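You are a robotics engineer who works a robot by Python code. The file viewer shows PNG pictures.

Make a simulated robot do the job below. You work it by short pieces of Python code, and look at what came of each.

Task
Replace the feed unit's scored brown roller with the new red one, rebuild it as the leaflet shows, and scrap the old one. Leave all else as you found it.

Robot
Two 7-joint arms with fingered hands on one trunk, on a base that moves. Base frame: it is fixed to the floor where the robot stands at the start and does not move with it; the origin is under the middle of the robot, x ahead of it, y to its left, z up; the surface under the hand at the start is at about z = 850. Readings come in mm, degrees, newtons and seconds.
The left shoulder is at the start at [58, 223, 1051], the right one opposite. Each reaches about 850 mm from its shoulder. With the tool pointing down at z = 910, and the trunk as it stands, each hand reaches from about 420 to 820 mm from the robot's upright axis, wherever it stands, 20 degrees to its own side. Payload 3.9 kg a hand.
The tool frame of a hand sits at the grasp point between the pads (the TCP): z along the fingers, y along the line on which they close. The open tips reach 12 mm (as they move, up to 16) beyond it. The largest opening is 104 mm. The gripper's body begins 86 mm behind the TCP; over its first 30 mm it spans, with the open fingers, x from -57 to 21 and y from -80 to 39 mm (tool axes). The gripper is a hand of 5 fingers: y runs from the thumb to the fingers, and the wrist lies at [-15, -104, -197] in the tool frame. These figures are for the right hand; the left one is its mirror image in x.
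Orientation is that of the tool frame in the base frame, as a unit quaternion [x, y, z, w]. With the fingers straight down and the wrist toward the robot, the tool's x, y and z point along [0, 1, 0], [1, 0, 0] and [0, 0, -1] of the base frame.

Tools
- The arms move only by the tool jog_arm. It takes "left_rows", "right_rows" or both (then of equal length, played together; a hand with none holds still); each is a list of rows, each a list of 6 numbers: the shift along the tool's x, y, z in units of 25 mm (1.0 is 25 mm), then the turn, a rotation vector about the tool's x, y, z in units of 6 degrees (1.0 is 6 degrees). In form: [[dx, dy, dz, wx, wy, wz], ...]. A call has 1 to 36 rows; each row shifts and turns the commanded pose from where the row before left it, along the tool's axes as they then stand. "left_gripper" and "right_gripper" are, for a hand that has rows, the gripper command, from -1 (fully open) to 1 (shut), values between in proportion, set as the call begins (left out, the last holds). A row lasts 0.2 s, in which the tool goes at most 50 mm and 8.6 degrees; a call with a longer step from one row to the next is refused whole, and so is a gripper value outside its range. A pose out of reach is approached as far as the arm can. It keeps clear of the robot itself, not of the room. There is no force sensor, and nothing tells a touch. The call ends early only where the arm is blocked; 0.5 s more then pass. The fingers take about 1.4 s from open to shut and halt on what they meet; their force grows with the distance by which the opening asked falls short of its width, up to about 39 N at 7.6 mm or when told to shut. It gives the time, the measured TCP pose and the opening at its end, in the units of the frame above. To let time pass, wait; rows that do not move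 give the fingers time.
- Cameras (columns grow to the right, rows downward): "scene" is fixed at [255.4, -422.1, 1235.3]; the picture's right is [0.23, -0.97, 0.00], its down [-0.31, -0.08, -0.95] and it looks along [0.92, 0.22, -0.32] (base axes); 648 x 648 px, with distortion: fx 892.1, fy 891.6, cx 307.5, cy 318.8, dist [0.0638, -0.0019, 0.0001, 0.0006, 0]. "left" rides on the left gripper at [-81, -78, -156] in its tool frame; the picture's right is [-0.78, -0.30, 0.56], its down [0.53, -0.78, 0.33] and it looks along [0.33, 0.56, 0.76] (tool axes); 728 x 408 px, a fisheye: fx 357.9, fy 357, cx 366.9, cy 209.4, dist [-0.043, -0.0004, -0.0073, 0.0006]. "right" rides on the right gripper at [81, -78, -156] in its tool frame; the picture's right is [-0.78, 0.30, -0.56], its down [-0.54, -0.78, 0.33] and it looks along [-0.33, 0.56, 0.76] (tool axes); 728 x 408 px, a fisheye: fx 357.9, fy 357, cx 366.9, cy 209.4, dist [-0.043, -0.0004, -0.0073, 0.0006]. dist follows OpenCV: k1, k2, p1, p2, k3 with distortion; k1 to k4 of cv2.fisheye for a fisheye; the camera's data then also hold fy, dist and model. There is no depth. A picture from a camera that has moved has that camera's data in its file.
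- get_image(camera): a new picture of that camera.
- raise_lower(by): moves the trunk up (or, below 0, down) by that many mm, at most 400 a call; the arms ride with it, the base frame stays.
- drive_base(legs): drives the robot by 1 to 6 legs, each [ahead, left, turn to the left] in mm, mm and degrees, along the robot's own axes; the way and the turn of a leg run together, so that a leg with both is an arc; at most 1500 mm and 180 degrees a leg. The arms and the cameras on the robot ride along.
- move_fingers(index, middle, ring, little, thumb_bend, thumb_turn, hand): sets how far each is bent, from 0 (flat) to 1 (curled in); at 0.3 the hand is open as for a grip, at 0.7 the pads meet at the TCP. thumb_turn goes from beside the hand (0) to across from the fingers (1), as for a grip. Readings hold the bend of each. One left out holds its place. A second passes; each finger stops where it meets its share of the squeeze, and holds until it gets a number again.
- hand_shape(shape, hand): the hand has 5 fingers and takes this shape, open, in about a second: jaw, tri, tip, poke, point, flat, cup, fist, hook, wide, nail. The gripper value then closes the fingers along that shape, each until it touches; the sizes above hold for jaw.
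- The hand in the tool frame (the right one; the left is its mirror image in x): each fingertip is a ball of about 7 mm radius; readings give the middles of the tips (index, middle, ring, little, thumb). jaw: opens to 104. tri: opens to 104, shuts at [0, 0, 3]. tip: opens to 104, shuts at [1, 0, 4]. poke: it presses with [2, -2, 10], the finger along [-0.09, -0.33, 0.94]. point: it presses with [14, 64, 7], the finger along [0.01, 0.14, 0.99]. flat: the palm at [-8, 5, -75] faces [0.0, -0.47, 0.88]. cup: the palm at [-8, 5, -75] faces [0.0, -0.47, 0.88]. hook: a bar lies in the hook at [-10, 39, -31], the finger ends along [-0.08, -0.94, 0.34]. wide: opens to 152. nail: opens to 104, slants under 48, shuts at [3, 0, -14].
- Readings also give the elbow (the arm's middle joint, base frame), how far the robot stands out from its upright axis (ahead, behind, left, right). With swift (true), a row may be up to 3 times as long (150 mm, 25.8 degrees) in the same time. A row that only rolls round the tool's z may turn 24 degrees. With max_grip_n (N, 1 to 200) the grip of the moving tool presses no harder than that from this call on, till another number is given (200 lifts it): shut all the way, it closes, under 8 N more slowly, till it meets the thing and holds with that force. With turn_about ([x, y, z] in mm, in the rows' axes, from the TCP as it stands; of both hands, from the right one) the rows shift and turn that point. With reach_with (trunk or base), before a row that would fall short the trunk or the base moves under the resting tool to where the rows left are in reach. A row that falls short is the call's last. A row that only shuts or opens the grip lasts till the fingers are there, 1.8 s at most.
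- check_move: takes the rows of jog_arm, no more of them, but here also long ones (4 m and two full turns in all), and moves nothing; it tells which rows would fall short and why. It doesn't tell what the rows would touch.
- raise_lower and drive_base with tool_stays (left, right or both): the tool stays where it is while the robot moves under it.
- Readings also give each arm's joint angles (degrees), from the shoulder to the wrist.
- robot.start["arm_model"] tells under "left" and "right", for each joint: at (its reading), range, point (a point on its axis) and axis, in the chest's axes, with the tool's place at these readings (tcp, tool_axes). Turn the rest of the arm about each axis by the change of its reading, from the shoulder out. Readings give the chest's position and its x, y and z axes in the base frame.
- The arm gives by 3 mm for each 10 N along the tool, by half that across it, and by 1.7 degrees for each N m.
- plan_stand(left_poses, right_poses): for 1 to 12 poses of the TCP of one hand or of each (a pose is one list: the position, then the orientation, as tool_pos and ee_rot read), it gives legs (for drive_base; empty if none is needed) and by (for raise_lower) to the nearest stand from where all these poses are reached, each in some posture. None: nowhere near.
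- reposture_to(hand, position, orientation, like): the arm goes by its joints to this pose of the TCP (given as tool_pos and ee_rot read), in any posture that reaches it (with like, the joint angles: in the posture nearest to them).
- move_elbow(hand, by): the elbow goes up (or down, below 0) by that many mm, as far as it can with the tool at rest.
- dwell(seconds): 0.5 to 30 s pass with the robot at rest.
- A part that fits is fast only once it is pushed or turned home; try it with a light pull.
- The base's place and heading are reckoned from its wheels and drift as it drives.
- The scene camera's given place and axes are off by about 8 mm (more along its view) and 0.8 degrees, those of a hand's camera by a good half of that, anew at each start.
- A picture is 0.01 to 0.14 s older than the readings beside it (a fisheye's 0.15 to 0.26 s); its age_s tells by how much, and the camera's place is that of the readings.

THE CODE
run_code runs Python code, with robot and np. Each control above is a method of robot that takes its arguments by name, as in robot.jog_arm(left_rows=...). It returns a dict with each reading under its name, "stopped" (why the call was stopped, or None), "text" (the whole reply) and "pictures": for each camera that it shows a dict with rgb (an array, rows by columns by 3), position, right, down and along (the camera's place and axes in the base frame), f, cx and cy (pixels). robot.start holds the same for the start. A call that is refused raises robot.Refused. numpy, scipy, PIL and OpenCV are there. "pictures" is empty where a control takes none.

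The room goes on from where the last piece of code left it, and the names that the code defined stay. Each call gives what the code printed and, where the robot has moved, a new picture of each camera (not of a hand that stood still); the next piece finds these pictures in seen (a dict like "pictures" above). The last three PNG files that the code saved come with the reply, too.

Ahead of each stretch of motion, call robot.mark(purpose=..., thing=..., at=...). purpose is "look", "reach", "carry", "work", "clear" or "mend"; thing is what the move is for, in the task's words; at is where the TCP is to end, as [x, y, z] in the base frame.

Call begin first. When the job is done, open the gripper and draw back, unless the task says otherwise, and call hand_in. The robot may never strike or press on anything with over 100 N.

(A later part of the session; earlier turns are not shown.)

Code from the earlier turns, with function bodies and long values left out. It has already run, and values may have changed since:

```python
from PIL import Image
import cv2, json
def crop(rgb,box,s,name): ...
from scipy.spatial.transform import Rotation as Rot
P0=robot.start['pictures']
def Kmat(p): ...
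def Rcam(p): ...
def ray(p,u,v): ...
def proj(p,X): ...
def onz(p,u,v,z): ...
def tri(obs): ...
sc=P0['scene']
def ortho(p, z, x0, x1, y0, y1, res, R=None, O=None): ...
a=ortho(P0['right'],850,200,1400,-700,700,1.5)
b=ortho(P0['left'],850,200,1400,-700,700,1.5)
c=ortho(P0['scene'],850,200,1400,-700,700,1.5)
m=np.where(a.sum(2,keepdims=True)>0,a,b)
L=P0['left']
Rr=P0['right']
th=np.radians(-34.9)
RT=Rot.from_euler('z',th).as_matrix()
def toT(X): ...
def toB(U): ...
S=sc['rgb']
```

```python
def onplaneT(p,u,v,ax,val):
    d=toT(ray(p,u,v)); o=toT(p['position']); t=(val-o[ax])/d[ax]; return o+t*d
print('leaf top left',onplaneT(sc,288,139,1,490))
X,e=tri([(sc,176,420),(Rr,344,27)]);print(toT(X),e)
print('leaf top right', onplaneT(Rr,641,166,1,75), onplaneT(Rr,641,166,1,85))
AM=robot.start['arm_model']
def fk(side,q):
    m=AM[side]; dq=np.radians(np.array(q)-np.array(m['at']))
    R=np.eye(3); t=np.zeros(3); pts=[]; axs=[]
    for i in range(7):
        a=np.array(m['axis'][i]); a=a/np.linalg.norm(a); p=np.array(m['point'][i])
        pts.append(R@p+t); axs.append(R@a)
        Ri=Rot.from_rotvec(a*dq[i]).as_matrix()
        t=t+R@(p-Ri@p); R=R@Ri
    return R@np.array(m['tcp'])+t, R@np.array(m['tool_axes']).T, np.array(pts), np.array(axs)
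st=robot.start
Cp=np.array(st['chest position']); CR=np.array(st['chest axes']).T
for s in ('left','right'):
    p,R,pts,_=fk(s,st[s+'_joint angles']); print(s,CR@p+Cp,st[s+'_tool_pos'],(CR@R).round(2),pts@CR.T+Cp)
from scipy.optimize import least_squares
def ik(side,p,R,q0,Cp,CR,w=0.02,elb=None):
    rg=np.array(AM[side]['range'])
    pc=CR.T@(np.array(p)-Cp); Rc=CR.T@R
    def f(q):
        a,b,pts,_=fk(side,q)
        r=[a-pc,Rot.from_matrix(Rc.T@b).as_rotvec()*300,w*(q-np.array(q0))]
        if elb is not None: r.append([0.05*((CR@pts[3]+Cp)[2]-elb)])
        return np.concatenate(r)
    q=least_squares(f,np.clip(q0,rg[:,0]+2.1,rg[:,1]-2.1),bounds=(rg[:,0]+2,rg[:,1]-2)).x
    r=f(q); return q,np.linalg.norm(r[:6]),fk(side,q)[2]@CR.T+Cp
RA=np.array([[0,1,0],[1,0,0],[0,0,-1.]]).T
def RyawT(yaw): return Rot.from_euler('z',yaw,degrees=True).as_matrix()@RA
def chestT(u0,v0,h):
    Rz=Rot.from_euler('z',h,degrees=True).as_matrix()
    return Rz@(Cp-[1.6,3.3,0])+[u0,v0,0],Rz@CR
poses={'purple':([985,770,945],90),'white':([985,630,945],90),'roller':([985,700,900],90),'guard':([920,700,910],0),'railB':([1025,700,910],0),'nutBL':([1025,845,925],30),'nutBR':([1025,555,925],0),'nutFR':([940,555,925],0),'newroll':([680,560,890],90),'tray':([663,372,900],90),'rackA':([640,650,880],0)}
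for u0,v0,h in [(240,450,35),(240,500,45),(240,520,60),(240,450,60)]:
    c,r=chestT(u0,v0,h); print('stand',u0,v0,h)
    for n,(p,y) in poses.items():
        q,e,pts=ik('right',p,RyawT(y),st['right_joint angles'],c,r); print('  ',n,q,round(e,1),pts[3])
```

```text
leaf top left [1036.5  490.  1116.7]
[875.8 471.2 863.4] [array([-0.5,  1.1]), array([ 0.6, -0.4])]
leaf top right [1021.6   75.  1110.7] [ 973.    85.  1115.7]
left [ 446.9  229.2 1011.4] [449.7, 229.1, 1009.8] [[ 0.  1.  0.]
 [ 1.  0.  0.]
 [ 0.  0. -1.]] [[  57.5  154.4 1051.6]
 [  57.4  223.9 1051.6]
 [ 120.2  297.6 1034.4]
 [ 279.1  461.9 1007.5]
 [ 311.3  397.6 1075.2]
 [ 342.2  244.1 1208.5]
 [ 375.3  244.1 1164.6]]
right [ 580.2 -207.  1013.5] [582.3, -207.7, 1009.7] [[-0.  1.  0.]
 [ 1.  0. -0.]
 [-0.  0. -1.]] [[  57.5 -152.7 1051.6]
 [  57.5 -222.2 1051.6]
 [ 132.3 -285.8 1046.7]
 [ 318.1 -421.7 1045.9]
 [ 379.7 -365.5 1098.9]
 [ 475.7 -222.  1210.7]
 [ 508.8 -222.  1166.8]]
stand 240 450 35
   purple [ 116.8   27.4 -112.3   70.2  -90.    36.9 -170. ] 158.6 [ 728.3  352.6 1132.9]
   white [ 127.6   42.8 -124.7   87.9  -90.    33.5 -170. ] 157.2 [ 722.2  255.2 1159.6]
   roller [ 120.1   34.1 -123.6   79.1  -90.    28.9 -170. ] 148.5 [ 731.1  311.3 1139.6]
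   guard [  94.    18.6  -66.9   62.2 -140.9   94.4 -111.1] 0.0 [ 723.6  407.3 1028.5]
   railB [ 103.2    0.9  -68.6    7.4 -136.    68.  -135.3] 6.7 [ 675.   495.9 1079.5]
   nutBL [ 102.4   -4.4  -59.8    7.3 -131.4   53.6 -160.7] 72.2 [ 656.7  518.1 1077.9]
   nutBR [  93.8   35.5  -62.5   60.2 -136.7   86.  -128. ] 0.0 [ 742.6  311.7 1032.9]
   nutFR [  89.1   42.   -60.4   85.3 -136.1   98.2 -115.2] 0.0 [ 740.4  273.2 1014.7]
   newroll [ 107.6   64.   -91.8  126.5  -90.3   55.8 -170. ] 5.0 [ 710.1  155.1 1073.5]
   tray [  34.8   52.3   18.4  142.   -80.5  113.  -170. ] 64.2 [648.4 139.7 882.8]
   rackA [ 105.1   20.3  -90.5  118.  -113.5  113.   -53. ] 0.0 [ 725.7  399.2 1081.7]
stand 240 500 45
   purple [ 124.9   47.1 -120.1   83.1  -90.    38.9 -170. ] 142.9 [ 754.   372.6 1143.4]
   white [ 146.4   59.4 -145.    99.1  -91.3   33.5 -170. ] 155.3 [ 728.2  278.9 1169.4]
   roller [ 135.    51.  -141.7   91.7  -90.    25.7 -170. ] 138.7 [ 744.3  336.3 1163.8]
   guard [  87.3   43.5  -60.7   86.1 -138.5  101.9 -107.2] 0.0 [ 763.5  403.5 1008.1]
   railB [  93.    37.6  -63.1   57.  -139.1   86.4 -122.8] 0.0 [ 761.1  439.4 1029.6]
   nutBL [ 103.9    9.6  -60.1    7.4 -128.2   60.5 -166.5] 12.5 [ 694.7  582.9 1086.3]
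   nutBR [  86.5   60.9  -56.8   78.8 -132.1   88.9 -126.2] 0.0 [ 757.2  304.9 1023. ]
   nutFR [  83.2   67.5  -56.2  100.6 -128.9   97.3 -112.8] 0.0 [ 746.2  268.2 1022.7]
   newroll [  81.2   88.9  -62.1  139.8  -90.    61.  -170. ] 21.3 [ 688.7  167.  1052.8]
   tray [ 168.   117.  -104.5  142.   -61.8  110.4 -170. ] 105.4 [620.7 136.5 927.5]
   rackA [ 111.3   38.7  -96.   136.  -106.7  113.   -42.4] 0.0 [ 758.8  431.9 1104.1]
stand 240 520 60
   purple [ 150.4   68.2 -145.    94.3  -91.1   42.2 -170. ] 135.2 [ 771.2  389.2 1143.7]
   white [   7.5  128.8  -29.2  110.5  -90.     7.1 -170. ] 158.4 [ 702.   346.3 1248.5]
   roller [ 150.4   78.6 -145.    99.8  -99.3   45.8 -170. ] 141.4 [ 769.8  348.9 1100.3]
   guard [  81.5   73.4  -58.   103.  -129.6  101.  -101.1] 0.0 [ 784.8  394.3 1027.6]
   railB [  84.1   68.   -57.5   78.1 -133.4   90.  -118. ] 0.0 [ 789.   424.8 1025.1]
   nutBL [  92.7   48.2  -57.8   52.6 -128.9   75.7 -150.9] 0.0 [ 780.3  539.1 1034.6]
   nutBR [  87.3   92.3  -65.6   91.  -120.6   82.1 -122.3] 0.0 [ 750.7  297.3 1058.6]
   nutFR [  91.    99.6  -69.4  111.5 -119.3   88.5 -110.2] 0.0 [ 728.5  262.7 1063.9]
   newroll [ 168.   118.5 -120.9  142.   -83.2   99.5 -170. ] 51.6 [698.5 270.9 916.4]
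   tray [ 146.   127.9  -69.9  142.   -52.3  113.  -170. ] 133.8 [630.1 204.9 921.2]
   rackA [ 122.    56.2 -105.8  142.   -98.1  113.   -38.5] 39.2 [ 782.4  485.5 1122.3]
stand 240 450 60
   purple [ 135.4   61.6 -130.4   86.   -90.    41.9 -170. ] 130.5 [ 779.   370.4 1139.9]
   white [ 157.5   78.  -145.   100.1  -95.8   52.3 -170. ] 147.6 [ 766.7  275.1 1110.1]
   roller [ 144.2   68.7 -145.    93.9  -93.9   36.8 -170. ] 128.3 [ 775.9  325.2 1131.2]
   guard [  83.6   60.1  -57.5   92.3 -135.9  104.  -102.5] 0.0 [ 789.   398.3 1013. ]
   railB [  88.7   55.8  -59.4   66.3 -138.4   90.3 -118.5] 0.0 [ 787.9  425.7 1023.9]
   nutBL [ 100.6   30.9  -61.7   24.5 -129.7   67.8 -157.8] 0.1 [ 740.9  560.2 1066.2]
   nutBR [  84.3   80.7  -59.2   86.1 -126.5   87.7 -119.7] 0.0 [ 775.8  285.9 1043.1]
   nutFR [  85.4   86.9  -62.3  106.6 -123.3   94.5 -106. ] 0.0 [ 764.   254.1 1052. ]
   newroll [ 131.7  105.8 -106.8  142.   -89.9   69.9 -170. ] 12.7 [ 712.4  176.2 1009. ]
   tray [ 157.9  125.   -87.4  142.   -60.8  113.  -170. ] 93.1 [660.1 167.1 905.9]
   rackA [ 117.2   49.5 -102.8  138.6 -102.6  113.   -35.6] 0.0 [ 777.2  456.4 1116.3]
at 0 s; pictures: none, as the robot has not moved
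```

```python
qflip=[95.8,40.3,-54.7,97.1,60.7,-98.8,44.9]
p,R,pts,_=fk('right',qflip);print(CR@p+Cp,(CR@R).round(2))
for u0,v0,h in [(240,450,35),(240,480,40),(240,500,45),(240,450,50)]:
    c,r=chestT(u0,v0,h); print('stand',u0,v0,h)
    for n,(p,y) in poses.items():
        q,e,pts=ik('right',p,RyawT(y),qflip,c,r); print('  ',n,q,round(e,1),pts[3])
def quatB(RtoolT): return list(Rot.from_matrix(RT@RtoolT).as_quat())
pl=[list(toB(p))+quatB(RyawT(y)) for n,(p,y) in poses.items()]
r=robot.plan_stand(right_poses=pl); print(r['text'])
r=robot.plan_stand(left_poses=[list(toB(p))+quatB(RyawT(-y)) for n,(p,y) in poses.items()]); print(r['text'])
```

```text
[ 580.3 -207.1 1013.7] [[-0.  1.  0.]
 [ 1.  0. -0.]
 [-0.  0. -1.]]
stand 240 450 35
   purple [104.5   5.3 -47.6   7.3  77.8 -72.2 -55.9] 52.8 [ 690.4  471.4 1092.9]
   white [105.1  16.1 -42.4   8.   75.1 -84.9 -63.9] 2.4 [ 718.4  414.4 1097.1]
   roller [100.9  10.3 -43.3   7.4  75.6 -75.8 -62. ] 21.5 [ 706.8  446.3 1073.7]
   guard [ 94.   18.6 -66.9  62.3  39.1 -94.3  68.9] 0.0 [ 723.6  407.2 1028.4]
   railB [103.3   0.9 -69.8   7.4  45.1 -67.9  44.8] 6.6 [ 675.   496.  1079.4]
   nutBL [102.7  -4.3 -64.2   7.3  52.9 -53.4  19.6] 72.1 [ 656.6  518.1 1077.8]
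   nutBR [ 93.8  35.6 -62.5  60.3  43.3 -85.9  52. ] 0.0 [ 742.5  311.6 1032.8]
   nutFR [ 89.   42.  -60.4  85.4  43.9 -98.1  64.8] 0.0 [ 740.4  273.2 1014.6]
   newroll [ 72.5  58.4 -50.2 125.8  83.4 -74.4   6.9] 0.0 [710.1 172.9 978.9]
   tray [100.9 104.5 -80.2 137.2 112.4 -63.5 -24.3] 0.0 [ 548.1   -2.8 1053.5]
   rackA [ 105.1   20.3  -90.5  118.    66.5 -113.   127. ] 0.0 [ 725.8  399.1 1081.6]
stand 240 480 40
   purple [105.   13.  -44.7   7.3  75.2 -77.4 -57.9] 25.4 [ 711.1  502.9 1095.9]
   white [ 93.9  35.5 -42.   39.   80.1 -89.8 -50.7] 0.0 [ 753.5  382.2 1039.3]
   roller [ 96.3  23.2 -43.   20.9  76.7 -81.7 -57.4] 0.1 [ 737.7  451.4 1048.7]
   guard [ 90.4  32.1 -63.7  76.4  39.9 -99.2  71.1] 0.0 [ 748.2  404.4 1014.6]
   railB [ 96.8  23.9 -66.2  42.2  41.  -81.3  54.4] 0.0 [ 737.6  451.6 1044.9]
   nutBL [103.3   2.7 -60.8   7.3  51.4 -57.3  16.2] 38.9 [ 677.   554.6 1082.4]
   nutBR [ 89.9  49.1 -59.2  71.4  45.1 -88.5  53. ] 0.0 [ 752.9  307.6 1023.6]
   nutFR [ 85.6  55.1 -57.3  94.3  47.  -98.8  65.7] 0.0 [ 745.9  271.7 1013.4]
   newroll [ 75.5  76.6 -55.6 132.3  90.4 -64.9   4.9] 0.0 [ 698.2  159.1 1024.3]
   tray [115.7 119.3 -89.  137.8 114.7 -73.8 -30.8] 0.0 [ 512.2   28.4 1012.3]
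   rackA [ 108.2   30.2  -93.3  128.2   70.4 -113.   132.9] 0.0 [ 744.9  416.5 1094.5]
stand 240 500 45
   purple [105.4  20.4 -43.4   7.7  73.9 -81.7 -59.4] 3.7 [ 729.   526.8 1097.4]
   white [ 88.2  47.8 -39.2  50.7  83.5 -91.5 -46.8] 0.0 [ 765.8  375.5 1021.6]
   roller [ 88.   38.5 -41.7  42.   80.2 -84.3 -48.6] 0.0 [ 761.3  428.7 1013. ]
   guard [  87.3   43.5  -60.7   86.2   41.5 -101.9   72.8] 0.0 [ 763.5  403.4 1008. ]
   railB [ 93.   37.6 -63.1  57.1  40.9 -86.4  57.2] 0.0 [ 761.1  439.3 1029.5]
   nutBL [104.1   9.6 -62.4   7.4  54.1 -60.4  13.6] 12.4 [ 694.7  583.  1086.2]
   nutBR [ 86.5  60.9 -56.8  78.8  47.9 -88.9  53.9] 0.0 [ 757.2  304.8 1022.9]
   nutFR [ 83.2  67.5 -56.2 100.7  51.1 -97.2  67.2] 0.0 [ 746.2  268.1 1022.6]
   newroll [ 85.8  91.9 -68.  137.   96.  -58.3   0.5] 0.0 [ 677.4  154.5 1057.1]
   tray [125.9 131.6 -89.7 137.2 115.1 -86.2 -34.1] 0.0 [493.3  69.1 961.7]
   rackA [ 111.3   38.8  -96.   136.    73.3 -113.   137.6] 0.0 [ 758.9  431.8 1104. ]
stand 240 450 50
   purple [105.4  22.3 -44.1   7.5  73.4 -79.4 -57.1] 9.1 [ 730.4  510.  1097.4]
   white [ 88.   49.7 -39.5  50.9  82.8 -89.8 -44. ] 0.0 [ 775.4  361.  1022.4]
   roller [ 88.7  39.6 -42.   39.9  79.1 -82.6 -47. ] 0.0 [ 767.4  418.6 1016.9]
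   guard [  88.    43.3  -61.    82.2   40.4 -102.3   74.1] 0.0 [ 770.   401.3 1010.8]
   railB [ 94.   37.5 -63.7  52.6  40.  -86.1  58.4] 0.0 [ 764.5  435.8 1034. ]
   nutBL [103.9  11.9 -64.7   7.3  54.2 -59.3  17. ] 23.3 [ 694.5  562.9 1084.7]
   nutBR [ 86.6  62.  -57.   78.2  46.8 -90.4  56.8] 0.0 [ 771.5  295.  1024.3]
   nutFR [ 83.4  67.6 -56.3  99.6  50.  -99.3  70.2] 0.0 [ 764.4  262.6 1023.1]
   newroll [ 83.9  89.4 -65.8 136.6  90.9 -59.3   8.6] 0.0 [ 714.3  155.  1053.7]
   tray [124.5 132.  -88.7 141.4 112.8 -82.5 -26.8] 0.0 [526.   40.6 965.9]
   rackA [ 111.5   37.5  -97.   130.5   73.7 -113.   138.3] 0.0 [ 760.8  434.1 1105.3]
legs: [[450.0, 225.0, 0.0], [0.0, 0.0, 30.0]]
by: -100.0
legs: None
by: None
at 0 s; pictures: scene
```

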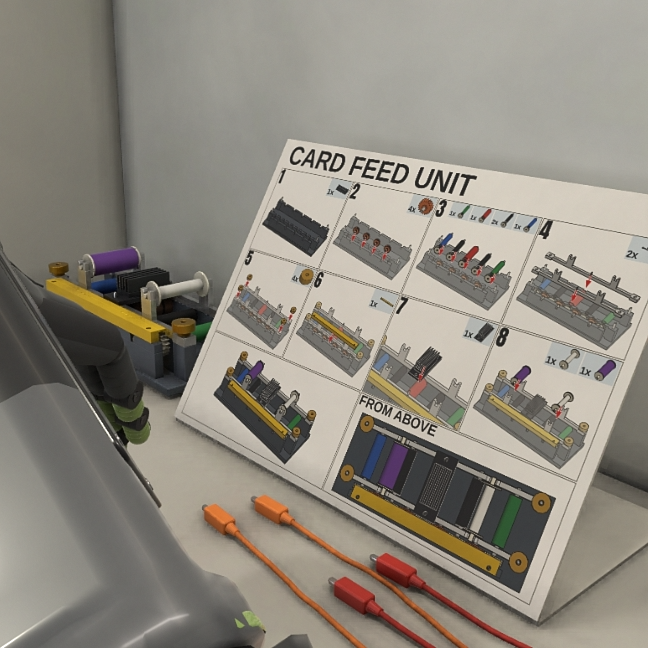

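```python
def show(side,q,Cp=Cp,CR=CR):
    p,R,pts,_=fk(side,q); print(q,'tcp',CR@p+Cp,'elb',CR@pts[3]+Cp,'wr',CR@pts[5]+Cp,'z',(CR@R)[:,2].round(2),'y',(CR@R)[:,1].round(2))
    return CR@p+Cp,CR@R
for q in ([0,0,0,5,0,0,0],[-10,15,0,70,68,-40,55],[-20,15,0,90,68,-60,55],[-25,15,0,100,90,-70,55],[-25,15,0,100,90,-70,90],[-30,15,0,110,90,-90,90],[-20,18,-10,105,90,-80,80]):
    show('left',q)
# base outline
im=ortho(L,250,-100,700,-400,500,1); im2=ortho(Rr,250,-100,700,-400,500,1)
for i in (im,im2):
    cv2.circle(i,(497,698),275,(255,255,0),1)
Image.fromarray(np.hstack([im,im2])).save('a.png')
```

```text
[0, 0, 0, 5, 0, 0, 0] tcp [-74.3 208.9 208.6] elb [ 22.6 223.8 725.4] wr [-21.6 223.9 425.5] z [-0.7  0.  -0.8] y [ 0.8  0.  -0.7]
[-10, 15, 0, 70, 68, -40, 55] tcp [292.7 213.8 388. ] elb [-29.8 308.6 746.9] wr [191.9 340.2 542.6] z [ 0.3 -0.9 -0.3] y [ 0.2  0.4 -0.9]
[-20, 15, 0, 90, 68, -60, 55] tcp [218.7 135.6 473.6] elb [-81.3 308.6 766.7] wr [172.1 313.8 600.5] z [ 0.  -1.  -0.2] y [ 0.3  0.2 -0.9]
[-25, 15, 0, 100, 90, -70, 55] tcp [205.9  84.8 594.7] elb [-105.6  308.6  779.8] wr [160.4 300.1 634.9] z [ 0.  -1.   0.3] y [ 0.3 -0.3 -0.9]
[-25, 15, 0, 100, 90, -70, 90] tcp [225.7  91.9 585.3] elb [-105.6  308.6  779.8] wr [160.4 300.1 634.9] z [ 0.4 -0.9  0.3] y [-0.2 -0.3 -0.9]
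[-30, 15, 0, 110, 90, -90, 90] tcp [136.3  63.9 655.9] elb [-128.7  308.6  795.1] wr [147.6 286.7 672.6] z [ 0.1 -0.9  0.4] y [-0.3 -0.4 -0.8]
[-20, 18, -10, 105, 90, -80, 80] tcp [181.7  31.8 642.8] elb [-79.7 321.8 770.1] wr [194.6 254.4 660.4] z [-0.1 -0.9  0.4] y [-0.1 -0.4 -0.9]
at 0 s; pictures: a.png
```

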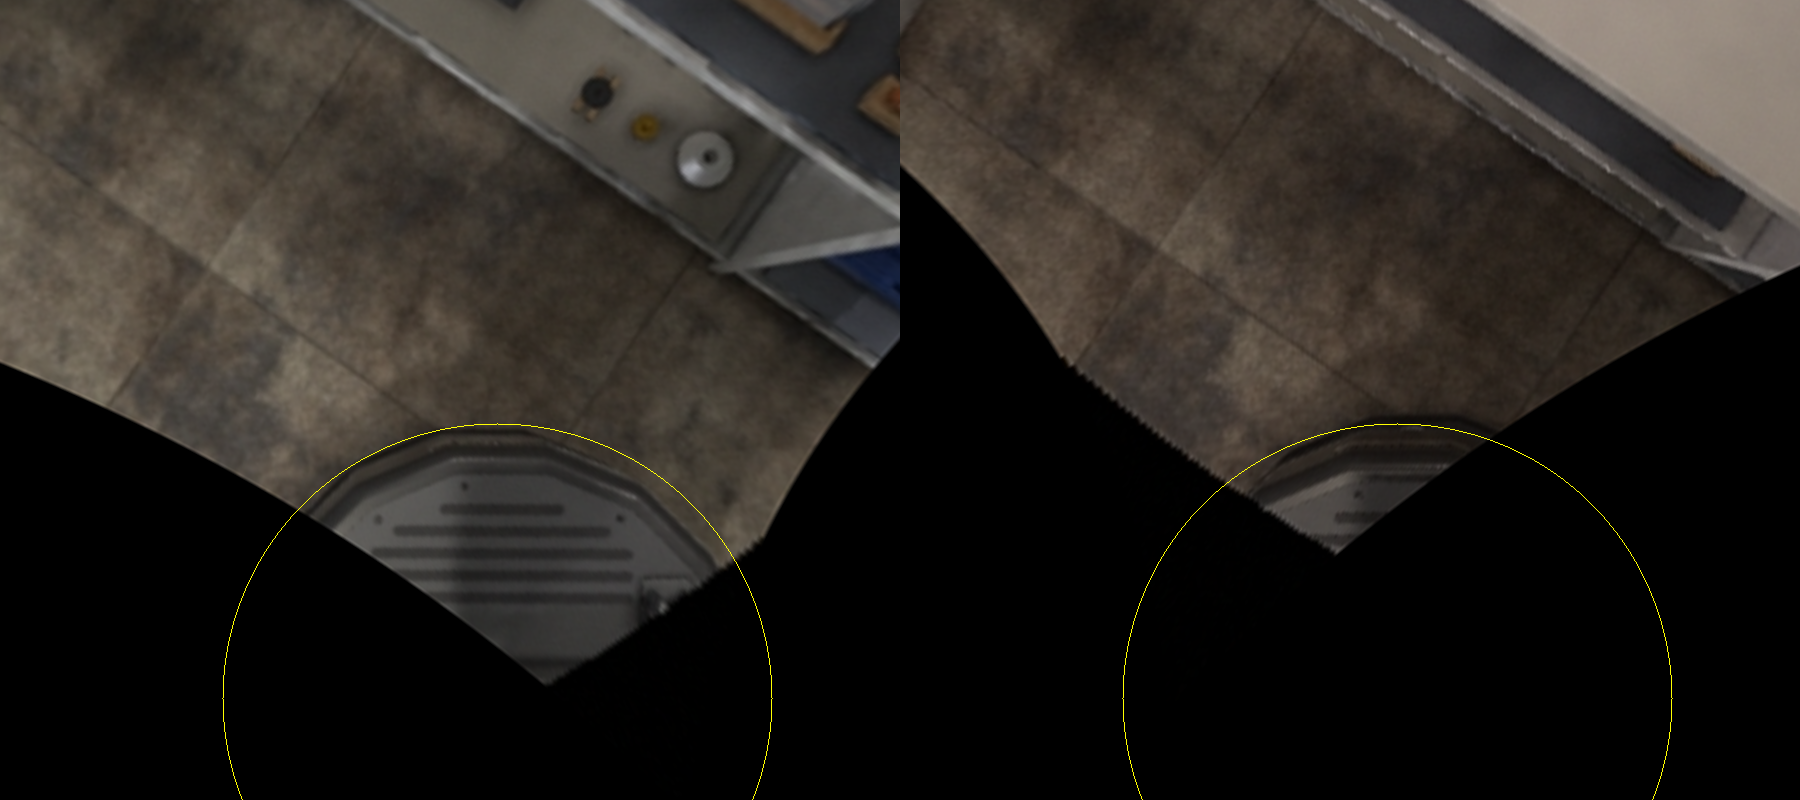

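```python
CAM_T=np.array([81,-78,-156.])
def pose_of(r,side='right'): return np.array(r[side+'_tool_pos']),Rot.from_quat(r[side+'_ee_rot']).as_matrix()
p_,R_=pose_of(st)
CAM_T=R_.T@(Rr['position']-p_); CAM_R=R_.T@Rcam(Rr); print(CAM_T,CAM_R.round(3))
def fakecam(p,R):
    c=dict(Rr); c['position']=np.array(p)+R@CAM_T; M=R@CAM_R; c['right'],c['down'],c['along']=M.T; return c
def box(u0,u1,v0,v1,z): 
    c=np.array([[u0,v0,z],[u1,v0,z],[u1,v1,z],[u0,v1,z],[u0,v0,z]],float)
    return np.vstack([np.linspace(c[i],c[i+1],12) for i in range(4)])
def preview(p,R,bg=None):
    c=fakecam(p,R); im=(Rr['rgb'] if bg is None else bg).copy()
    for b,col in [(box(900,1030,535,835,910),(255,255,0)),(box(602,856,495,764,850),(0,255,255)),(box(534,1080,400,917,850),(255,0,255))]:
        cv2.polylines(im,[proj(c,b).astype(np.int32)],False,col,2)
    return im
ims=[preview(p,RyawT(y)) for p,y in [([800,560,1080],30),([820,520,1080],45),([800,500,1060],20),([850,560,1060],60)]]
Image.fromarray(np.vstack([np.hstack(ims[:2]),np.hstack(ims[2:])])).save('a.png')
c,r=chestT(240,490,52)
for p,y in [([800,560,1080],30),([820,520,1080],45),([800,500,1060],20),([850,560,1060],60)]:
    print(ik('right',p,RyawT(y),qflip,c,r)[:2])
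for n,(p,y) in poses.items():
    q,e,pts=ik('right',p,RyawT(y),qflip,c,r); print('  ',n,q,round(e,1),pts[3])
```

```text
[  80.8  -77.  -156.1] [[-0.8 -0.5 -0.3]
 [ 0.3 -0.8  0.6]
 [-0.6  0.3  0.8]]
(array([ 105.8,   76.3,  -48.3,  117.4,   79.4, -113. ,   53.1]), np.float64(0.0055276017619711165))
(array([ 102.2,   86.9,  -45.3,  113.1,   88.7, -102.2,   30.6]), np.float64(0.008025567793269451))
(array([ 102.7,   87.7,  -46.4,  124. ,   80.9, -112.8,   58.2]), np.float64(0.007384911663759862))
(array([ 95.9,  82.7, -45.5, 104.3,  91. , -93.7,  13.5]), np.float64(0.009137704701419797))
   purple [ 96.9  36.4 -43.3  31.3  76.7 -85.1 -47.7] 0.0 [ 764.2  497.1 1053.3]
   white [ 82.8  59.1 -36.5  58.1  87.1 -91.  -43.6] 0.0 [ 776.9  364.3 1015.4]
   roller [ 82.5  50.  -39.3  51.5  82.9 -84.3 -44.2] 0.0 [ 776.   415.1 1001.7]
   guard [  84.8   53.4  -58.4   91.6   43.2 -103.4   75.1] 0.0 [ 777.5  401.1 1008.3]
   railB [ 90.1  48.5 -60.6  64.8  41.4 -89.1  59.5] 0.0 [ 777.1  431.5 1023.3]
   nutBL [101.3  22.8 -61.8  21.1  51.6 -66.3  19.3] 0.1 [ 729.2  570.2 1070.4]
   nutBR [ 84.2  72.3 -56.8  84.   51.3 -88.3  56.6] 0.0 [ 764.5  296.5 1031.5]
   nutFR [ 83.5  79.1 -58.7 105.   55.  -95.   70.4] 0.0 [ 751.3  260.8 1039.8]
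   newroll [ 94.6 102.7 -76.7 140.3  97.2 -57.5  -0. ] 0.0 [ 674.9  154.3 1060.8]
   tray [133.4 141.3 -86.  138.2 114.7 -96.5 -32.7] 0.0 [501.   99.7 917.3]
   rackA [ 114.6   45.4  -99.4  139.8   75.9 -113.   141.9] 0.0 [ 770.6  446.8 1111.8]
at 0 s; pictures: a.png
```

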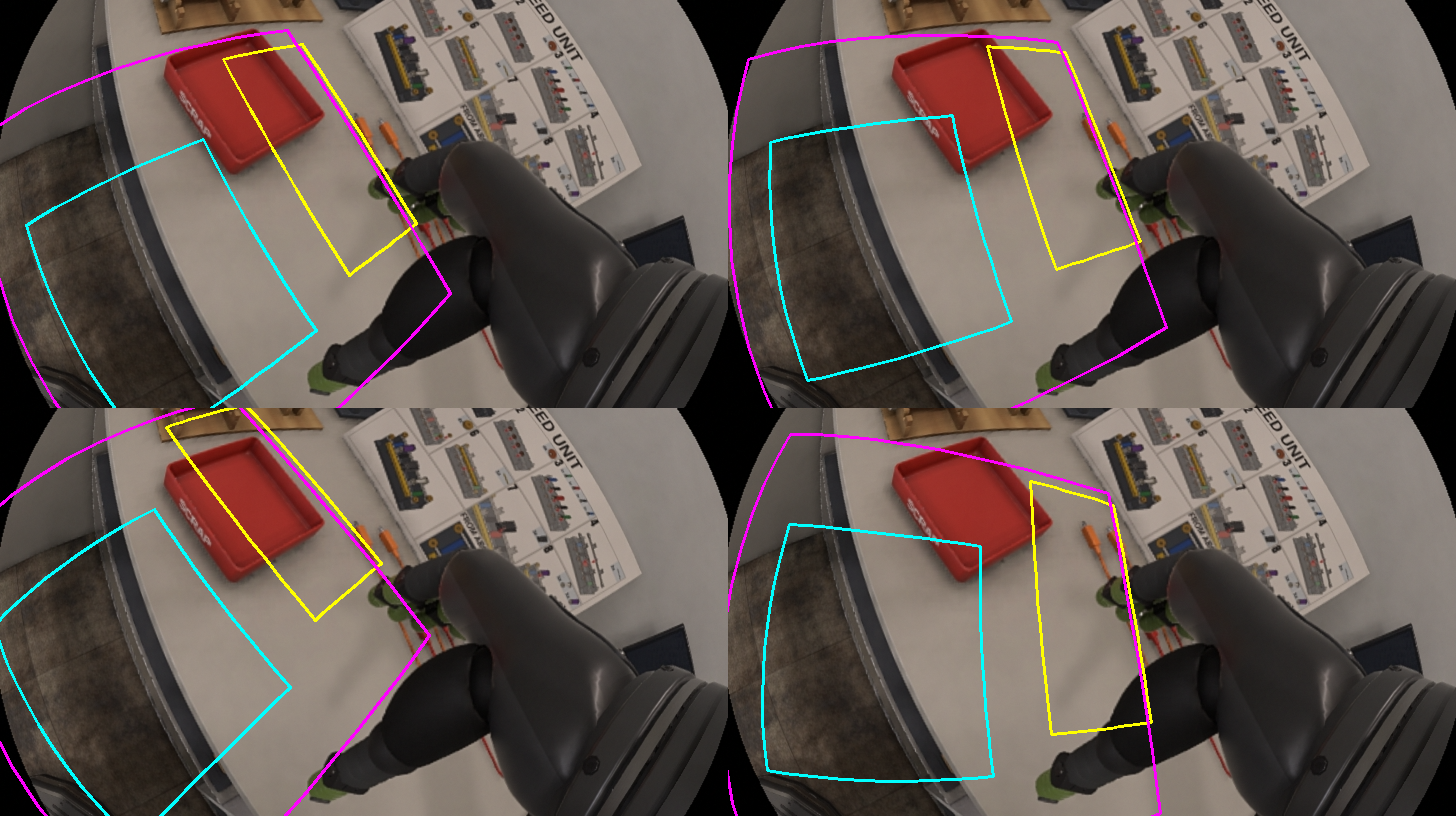

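```python
qL=[-20,13,0,72,68,-35,55]
pL,RL=show('left',qL)
robot.mark(purpose='clear',thing='left arm, away from the wall',at=[float(x) for x in pL])
r=robot.reposture_to(hand='left',position=[float(x) for x in pL],orientation=[float(x) for x in Rot.from_matrix(RL).as_quat()],like=qL)
print(r['text'])
```

```text
[-20, 13, 0, 72, 68, -35, 55] tcp [201.1 204.4 364.6] elb [-82.7 297.5 764.3] wr [107.9 322.8 530. ] z [ 0.3 -0.9 -0.4] y [ 0.1  0.5 -0.9]
t: 4.2
left_tool_pos: [201.7, 204.4, 364.4]
left_ee_rot: [-0.047, 0.832, -0.522, 0.18]
left_finger_gap: 103.5
left_shape: jaw
left_bend: [0.3, 0.3, 0.3, 0.3, 0.3, 0.97]
left_fingertips: [[-6.0, 58.1, 2.4], [10.8, 59.2, 4.0], [27.3, 59.9, -0.3], [42.8, 56.2, -19.2], [-0.1, -59.0, 2.4]]
left_joint angles: [-20.4, 13.1, -0.1, 72.6, 67.9, -34.6, 55.4]
left_elbow: [-87.5, 298.9, 764.3]
right_tool_pos: [581.9, -207.6, 1009.7]
right_ee_rot: [0.707, 0.707, 0.0, -0.001]
right_finger_gap: 103.4
right_shape: jaw
right_bend: [0.3, 0.3, 0.3, 0.3, 0.3, 0.97]
right_fingertips: [[6.2, 57.4, 3.0], [-11.4, 58.8, 4.5], [-27.2, 58.1, 0.0], [-43.0, 56.8, -18.6], [-0.3, -59.0, 2.2]]
right_joint angles: [95.8, 40.2, -54.8, 96.8, -119.3, 98.7, -135.3]
right_elbow: [318.1, -419.9, 1042.5]
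trunk travel left (down, up): [-175.0, 216.0]
robot x, y, heading: [1.6, 3.3, 0.0]
stands out: [658.0, 425.0, 384.0, 502.0]
chest position: [18.5, -0.5, 1056.4]
chest axes: [[0.9859, 0.0001, -0.1674], [0.0, 1.0, 0.0002], [0.1674, -0.0002, 0.9859]]
at 4 s; pictures: scene, left
```

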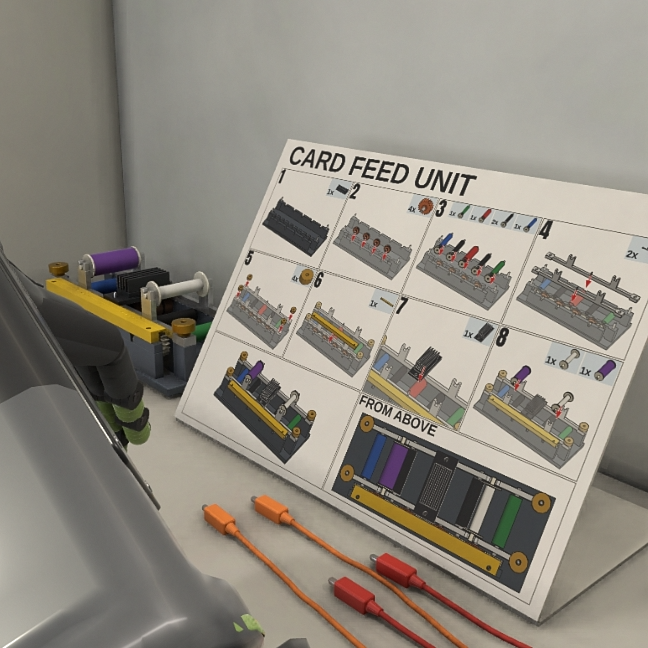

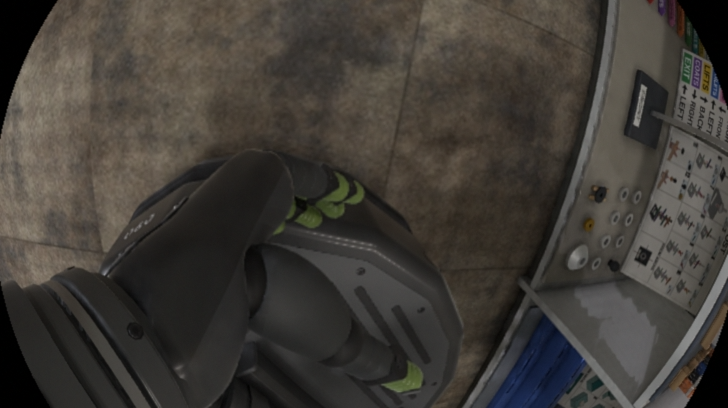

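```python
def fl(a): return [float(x) for x in a]
LL1=seen['left']
pt=np.array([460,-375,1075.]); Rt=RyawT(-7)
q,e,pts=ik('right',pt,Rt,qflip,Cp,CR); print(q,e,pts)
robot.mark(purpose='reach',thing='feed unit',at=fl(pt))
try:
    r=robot.reposture_to(hand='right',position=fl(pt),orientation=fl(Rot.from_matrix(Rt).as_quat()),like=fl(q))
    print(r['text'])
except robot.Refused as ex: print('refused',ex)
```

```text
[  98.3   68.7  -43.6  108.5   77.  -106.    38. ] 0.004272423768063252 [[  57.5 -152.7 1051.6]
 [  57.5 -222.2 1051.6]
 [  93.2 -313.8 1050.8]
 [ 189.9 -522.3 1063.2]
 [ 250.1 -486.8 1133.1]
 [ 354.5 -377.1 1272.2]
 [ 387.4 -381.1 1228.3]]
t: 10.6
left_tool_pos: [201.6, 204.1, 364.9]
left_ee_rot: [-0.046, 0.832, -0.523, 0.18]
left_finger_gap: 103.5
left_shape: jaw
left_bend: [0.3, 0.3, 0.3, 0.3, 0.3, 0.97]
left_fingertips: [[-6.0, 58.1, 2.4], [10.8, 59.2, 4.0], [27.3, 59.9, -0.3], [42.8, 56.2, -19.2], [-0.1, -59.0, 2.4]]
left_joint angles: [-20.4, 13.1, -0.1, 72.7, 67.8, -34.6, 55.5]
left_elbow: [-84.9, 296.1, 763.3]
right_tool_pos: [458.9, -375.3, 1075.2]
right_ee_rot: [0.748, 0.663, -0.001, -0.001]
right_finger_gap: 103.6
right_shape: jaw
right_bend: [0.3, 0.3, 0.3, 0.3, 0.3, 0.97]
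right_fingertips: [[6.2, 57.4, 3.0], [-11.4, 58.8, 4.5], [-27.2, 58.1, 0.0], [-43.0, 56.8, -18.6], [-0.3, -59.0, 2.2]]
right_joint angles: [97.2, 67.7, -41.4, 108.3, 76.5, -107.4, 37.8]
right_elbow: [193.2, -519.8, 1061.6]
trunk travel left (down, up): [-175.0, 216.0]
robot x, y, heading: [1.6, 3.3, 0.0]
stands out: [535.0, 425.0, 384.0, 598.0]
chest position: [17.9, -0.7, 1056.2]
chest axes: [[0.986, 0.0002, -0.1669], [0.0, 1.0, 0.001], [0.1669, -0.001, 0.986]]
at 11 s; pictures: scene, right
```

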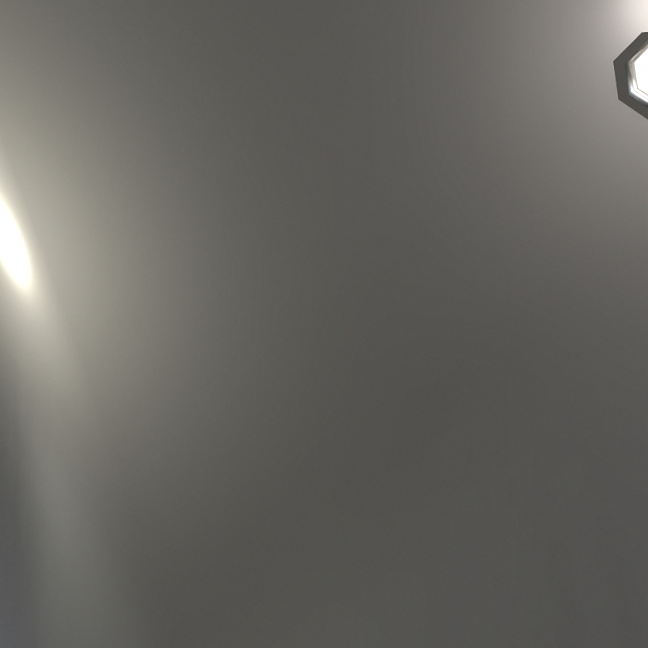

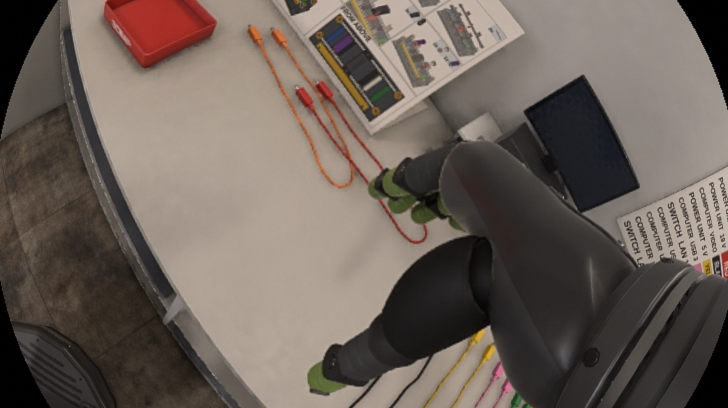

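```python
RR1=seen['right']
print([toT(onz(RR1,*uv,850)) for uv in [(72,30),(100,160),(180,300),(250,405)]])
print('leaf',toT(onz(RR1,372,133,850)),'wall',toT(onz(RR1,432,100,850)),toT(onz(RR1,455,128,850)))
print(toT(tri([(RR1,524,33),(Rr,641,166)])[0]),tri([(RR1,524,33),(Rr,641,166)])[1])
print('tray corner',toT(tri([(RR1,143,66),(Rr,232,173)])[0]), toT(tri([(RR1,216,22),(Rr,324,114)])[0]))
print('plug',toT(tri([(RR1,256,35),(Rr,363,128)])[0]))
tgt=toB([238,490,0])[:2]-[1.6,3.3]; a=np.radians(17.1)
M=np.array([[np.sin(a),-(1-np.cos(a))],[1-np.cos(a),np.sin(a)]])/a
leg=np.linalg.solve(M,tgt); print(tgt,leg)
robot.mark(purpose='reach',thing='feed unit',at=fl(toB([817,621,1075])))
r=robot.drive_base(legs=[[float(leg[0]),float(leg[1]),17.1]]); print(r['text'])
```

```text
[array([526.7, 424.3, 850. ]), array([517.8, 188.5, 850. ]), array([528.,   6., 850.]), array([ 520.5, -127. ,  850. ])]
leaf [900.5  68.5 850. ] wall [1108.8   81.1  850. ] [1122.6    8.   850. ]
[1043.6   70.4 1108.2] [array([ 0.1, -0.1]), array([-0.1,  0.1])]
tray corner [614.4 287.9 863. ] [733.2 315.1 884.6]
plug [809.5 299.1 852.5]
[473.9 262.4] [509.6 189.7]
t: 14.2
left_tool_pos: [630.2, 508.4, 363.4]
left_ee_rot: [-0.165, 0.817, -0.491, 0.253]
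left_finger_gap: 103.5
left_shape: jaw
left_bend: [0.3, 0.3, 0.3, 0.3, 0.3, 0.97]
left_fingertips: [[-6.0, 58.1, 2.4], [10.8, 59.2, 4.0], [27.3, 59.9, -0.3], [42.8, 56.2, -19.2], [-0.1, -59.0, 2.4]]
left_joint angles: [-20.4, 13.2, -0.1, 72.7, 67.9, -34.6, 55.5]
left_elbow: [327.1, 517.0, 765.4]
right_tool_pos: [1042.5, 27.4, 1074.5]
right_ee_rot: [0.646, 0.764, -0.001, -0.001]
right_finger_gap: 103.6
right_shape: jaw
right_bend: [0.3, 0.3, 0.3, 0.3, 0.3, 0.97]
right_fingertips: [[6.2, 57.4, 3.0], [-11.4, 58.8, 4.5], [-27.2, 58.1, 0.0], [-43.0, 56.8, -18.6], [-0.3, -59.0, 2.2]]
right_joint angles: [97.2, 67.5, -41.5, 108.2, 76.4, -107.5, 37.8]
right_elbow: [831.7, -187.8, 1057.6]
trunk travel left (down, up): [-174.0, 217.0]
robot x, y, heading: [492.9, 257.9, 16.5]
stands out: [536.0, 425.0, 384.0, 598.0]
chest position: [513.2, 260.6, 1056.9]
chest axes: [[0.945, 0.281, -0.1672], [-0.2849, 0.9586, 0.0008], [0.1605, 0.0469, 0.9859]]
at 14 s; pictures: scene, right, left
```

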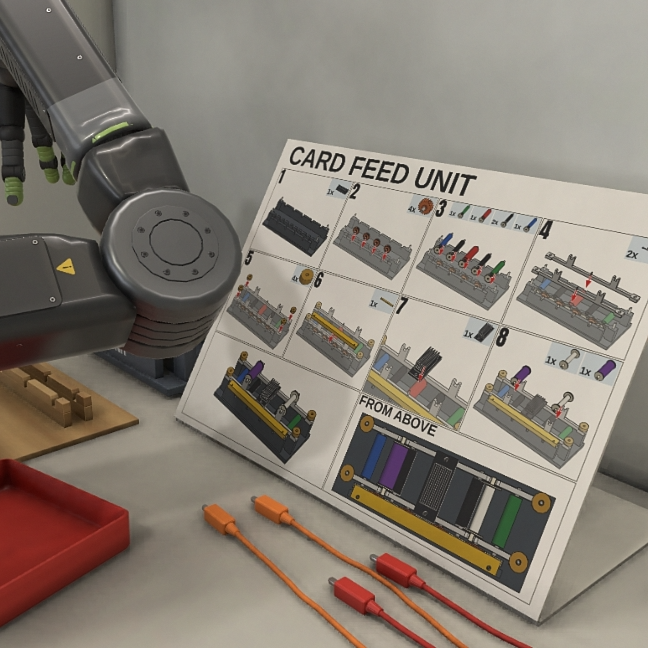

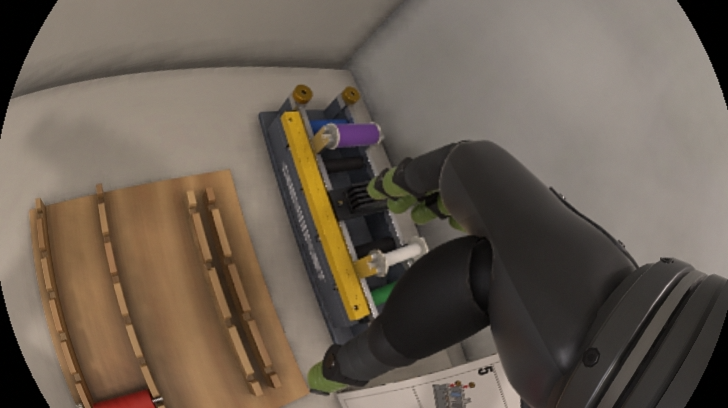

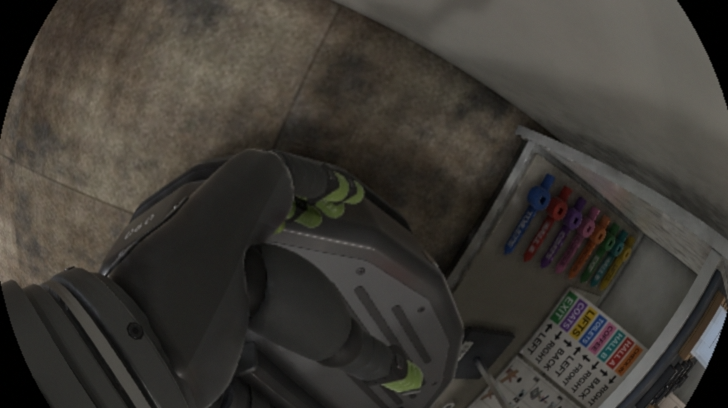

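```python
print(r['stopped'])
V={}  # stored right views: name -> (picture, pose)
def keep(n,r_=None):
    global last
    if r_ is not None: last=r_
    V[n]=(seen['right'],pose_of(last))
last=r; keep('v1'); SC1=seen['scene']
p=V['v1'][0]
crop(p['rgb'],(230,60,450,370),4,'a.png')
crop(p['rgb'],(10,150,330,408),4,'b.png')
def orthoT(p,z,u0,u1,v0,v1,res,grid=50,name=None):
    im=ortho(p,z,u0,u1,v0,v1,res,RT,np.zeros(3)).copy()
    if grid:
        for x in range(int(np.ceil(u0/grid)*grid),int(u1)+1,grid):
            y=int(round((u1-x)/res)); cv2.line(im,(0,y),(12,y),(0,255,255),1); cv2.putText(im,str(x),(14,y+4),0,0.4,(255,255,0))
            for v in range(int(np.ceil(v0/grid)*grid),int(v1)+1,grid):
                cv2.drawMarker(im,(int(round((v1-v)/res)),y),(0,255,255),cv2.MARKER_CROSS,5,1)
        for v in range(int(np.ceil(v0/grid)*grid),int(v1)+1,grid):
            cv2.putText(im,str(v),(int((v1-v)/res)-12,12),0,0.4,(255,255,0))
    if name: Image.fromarray(im).save(name)
    return im
_=orthoT(p,850,520,1150,420,1000,0.6,name='c.png')
```

```text
None
at 14 s; pictures: a.png, b.png, c.png
```

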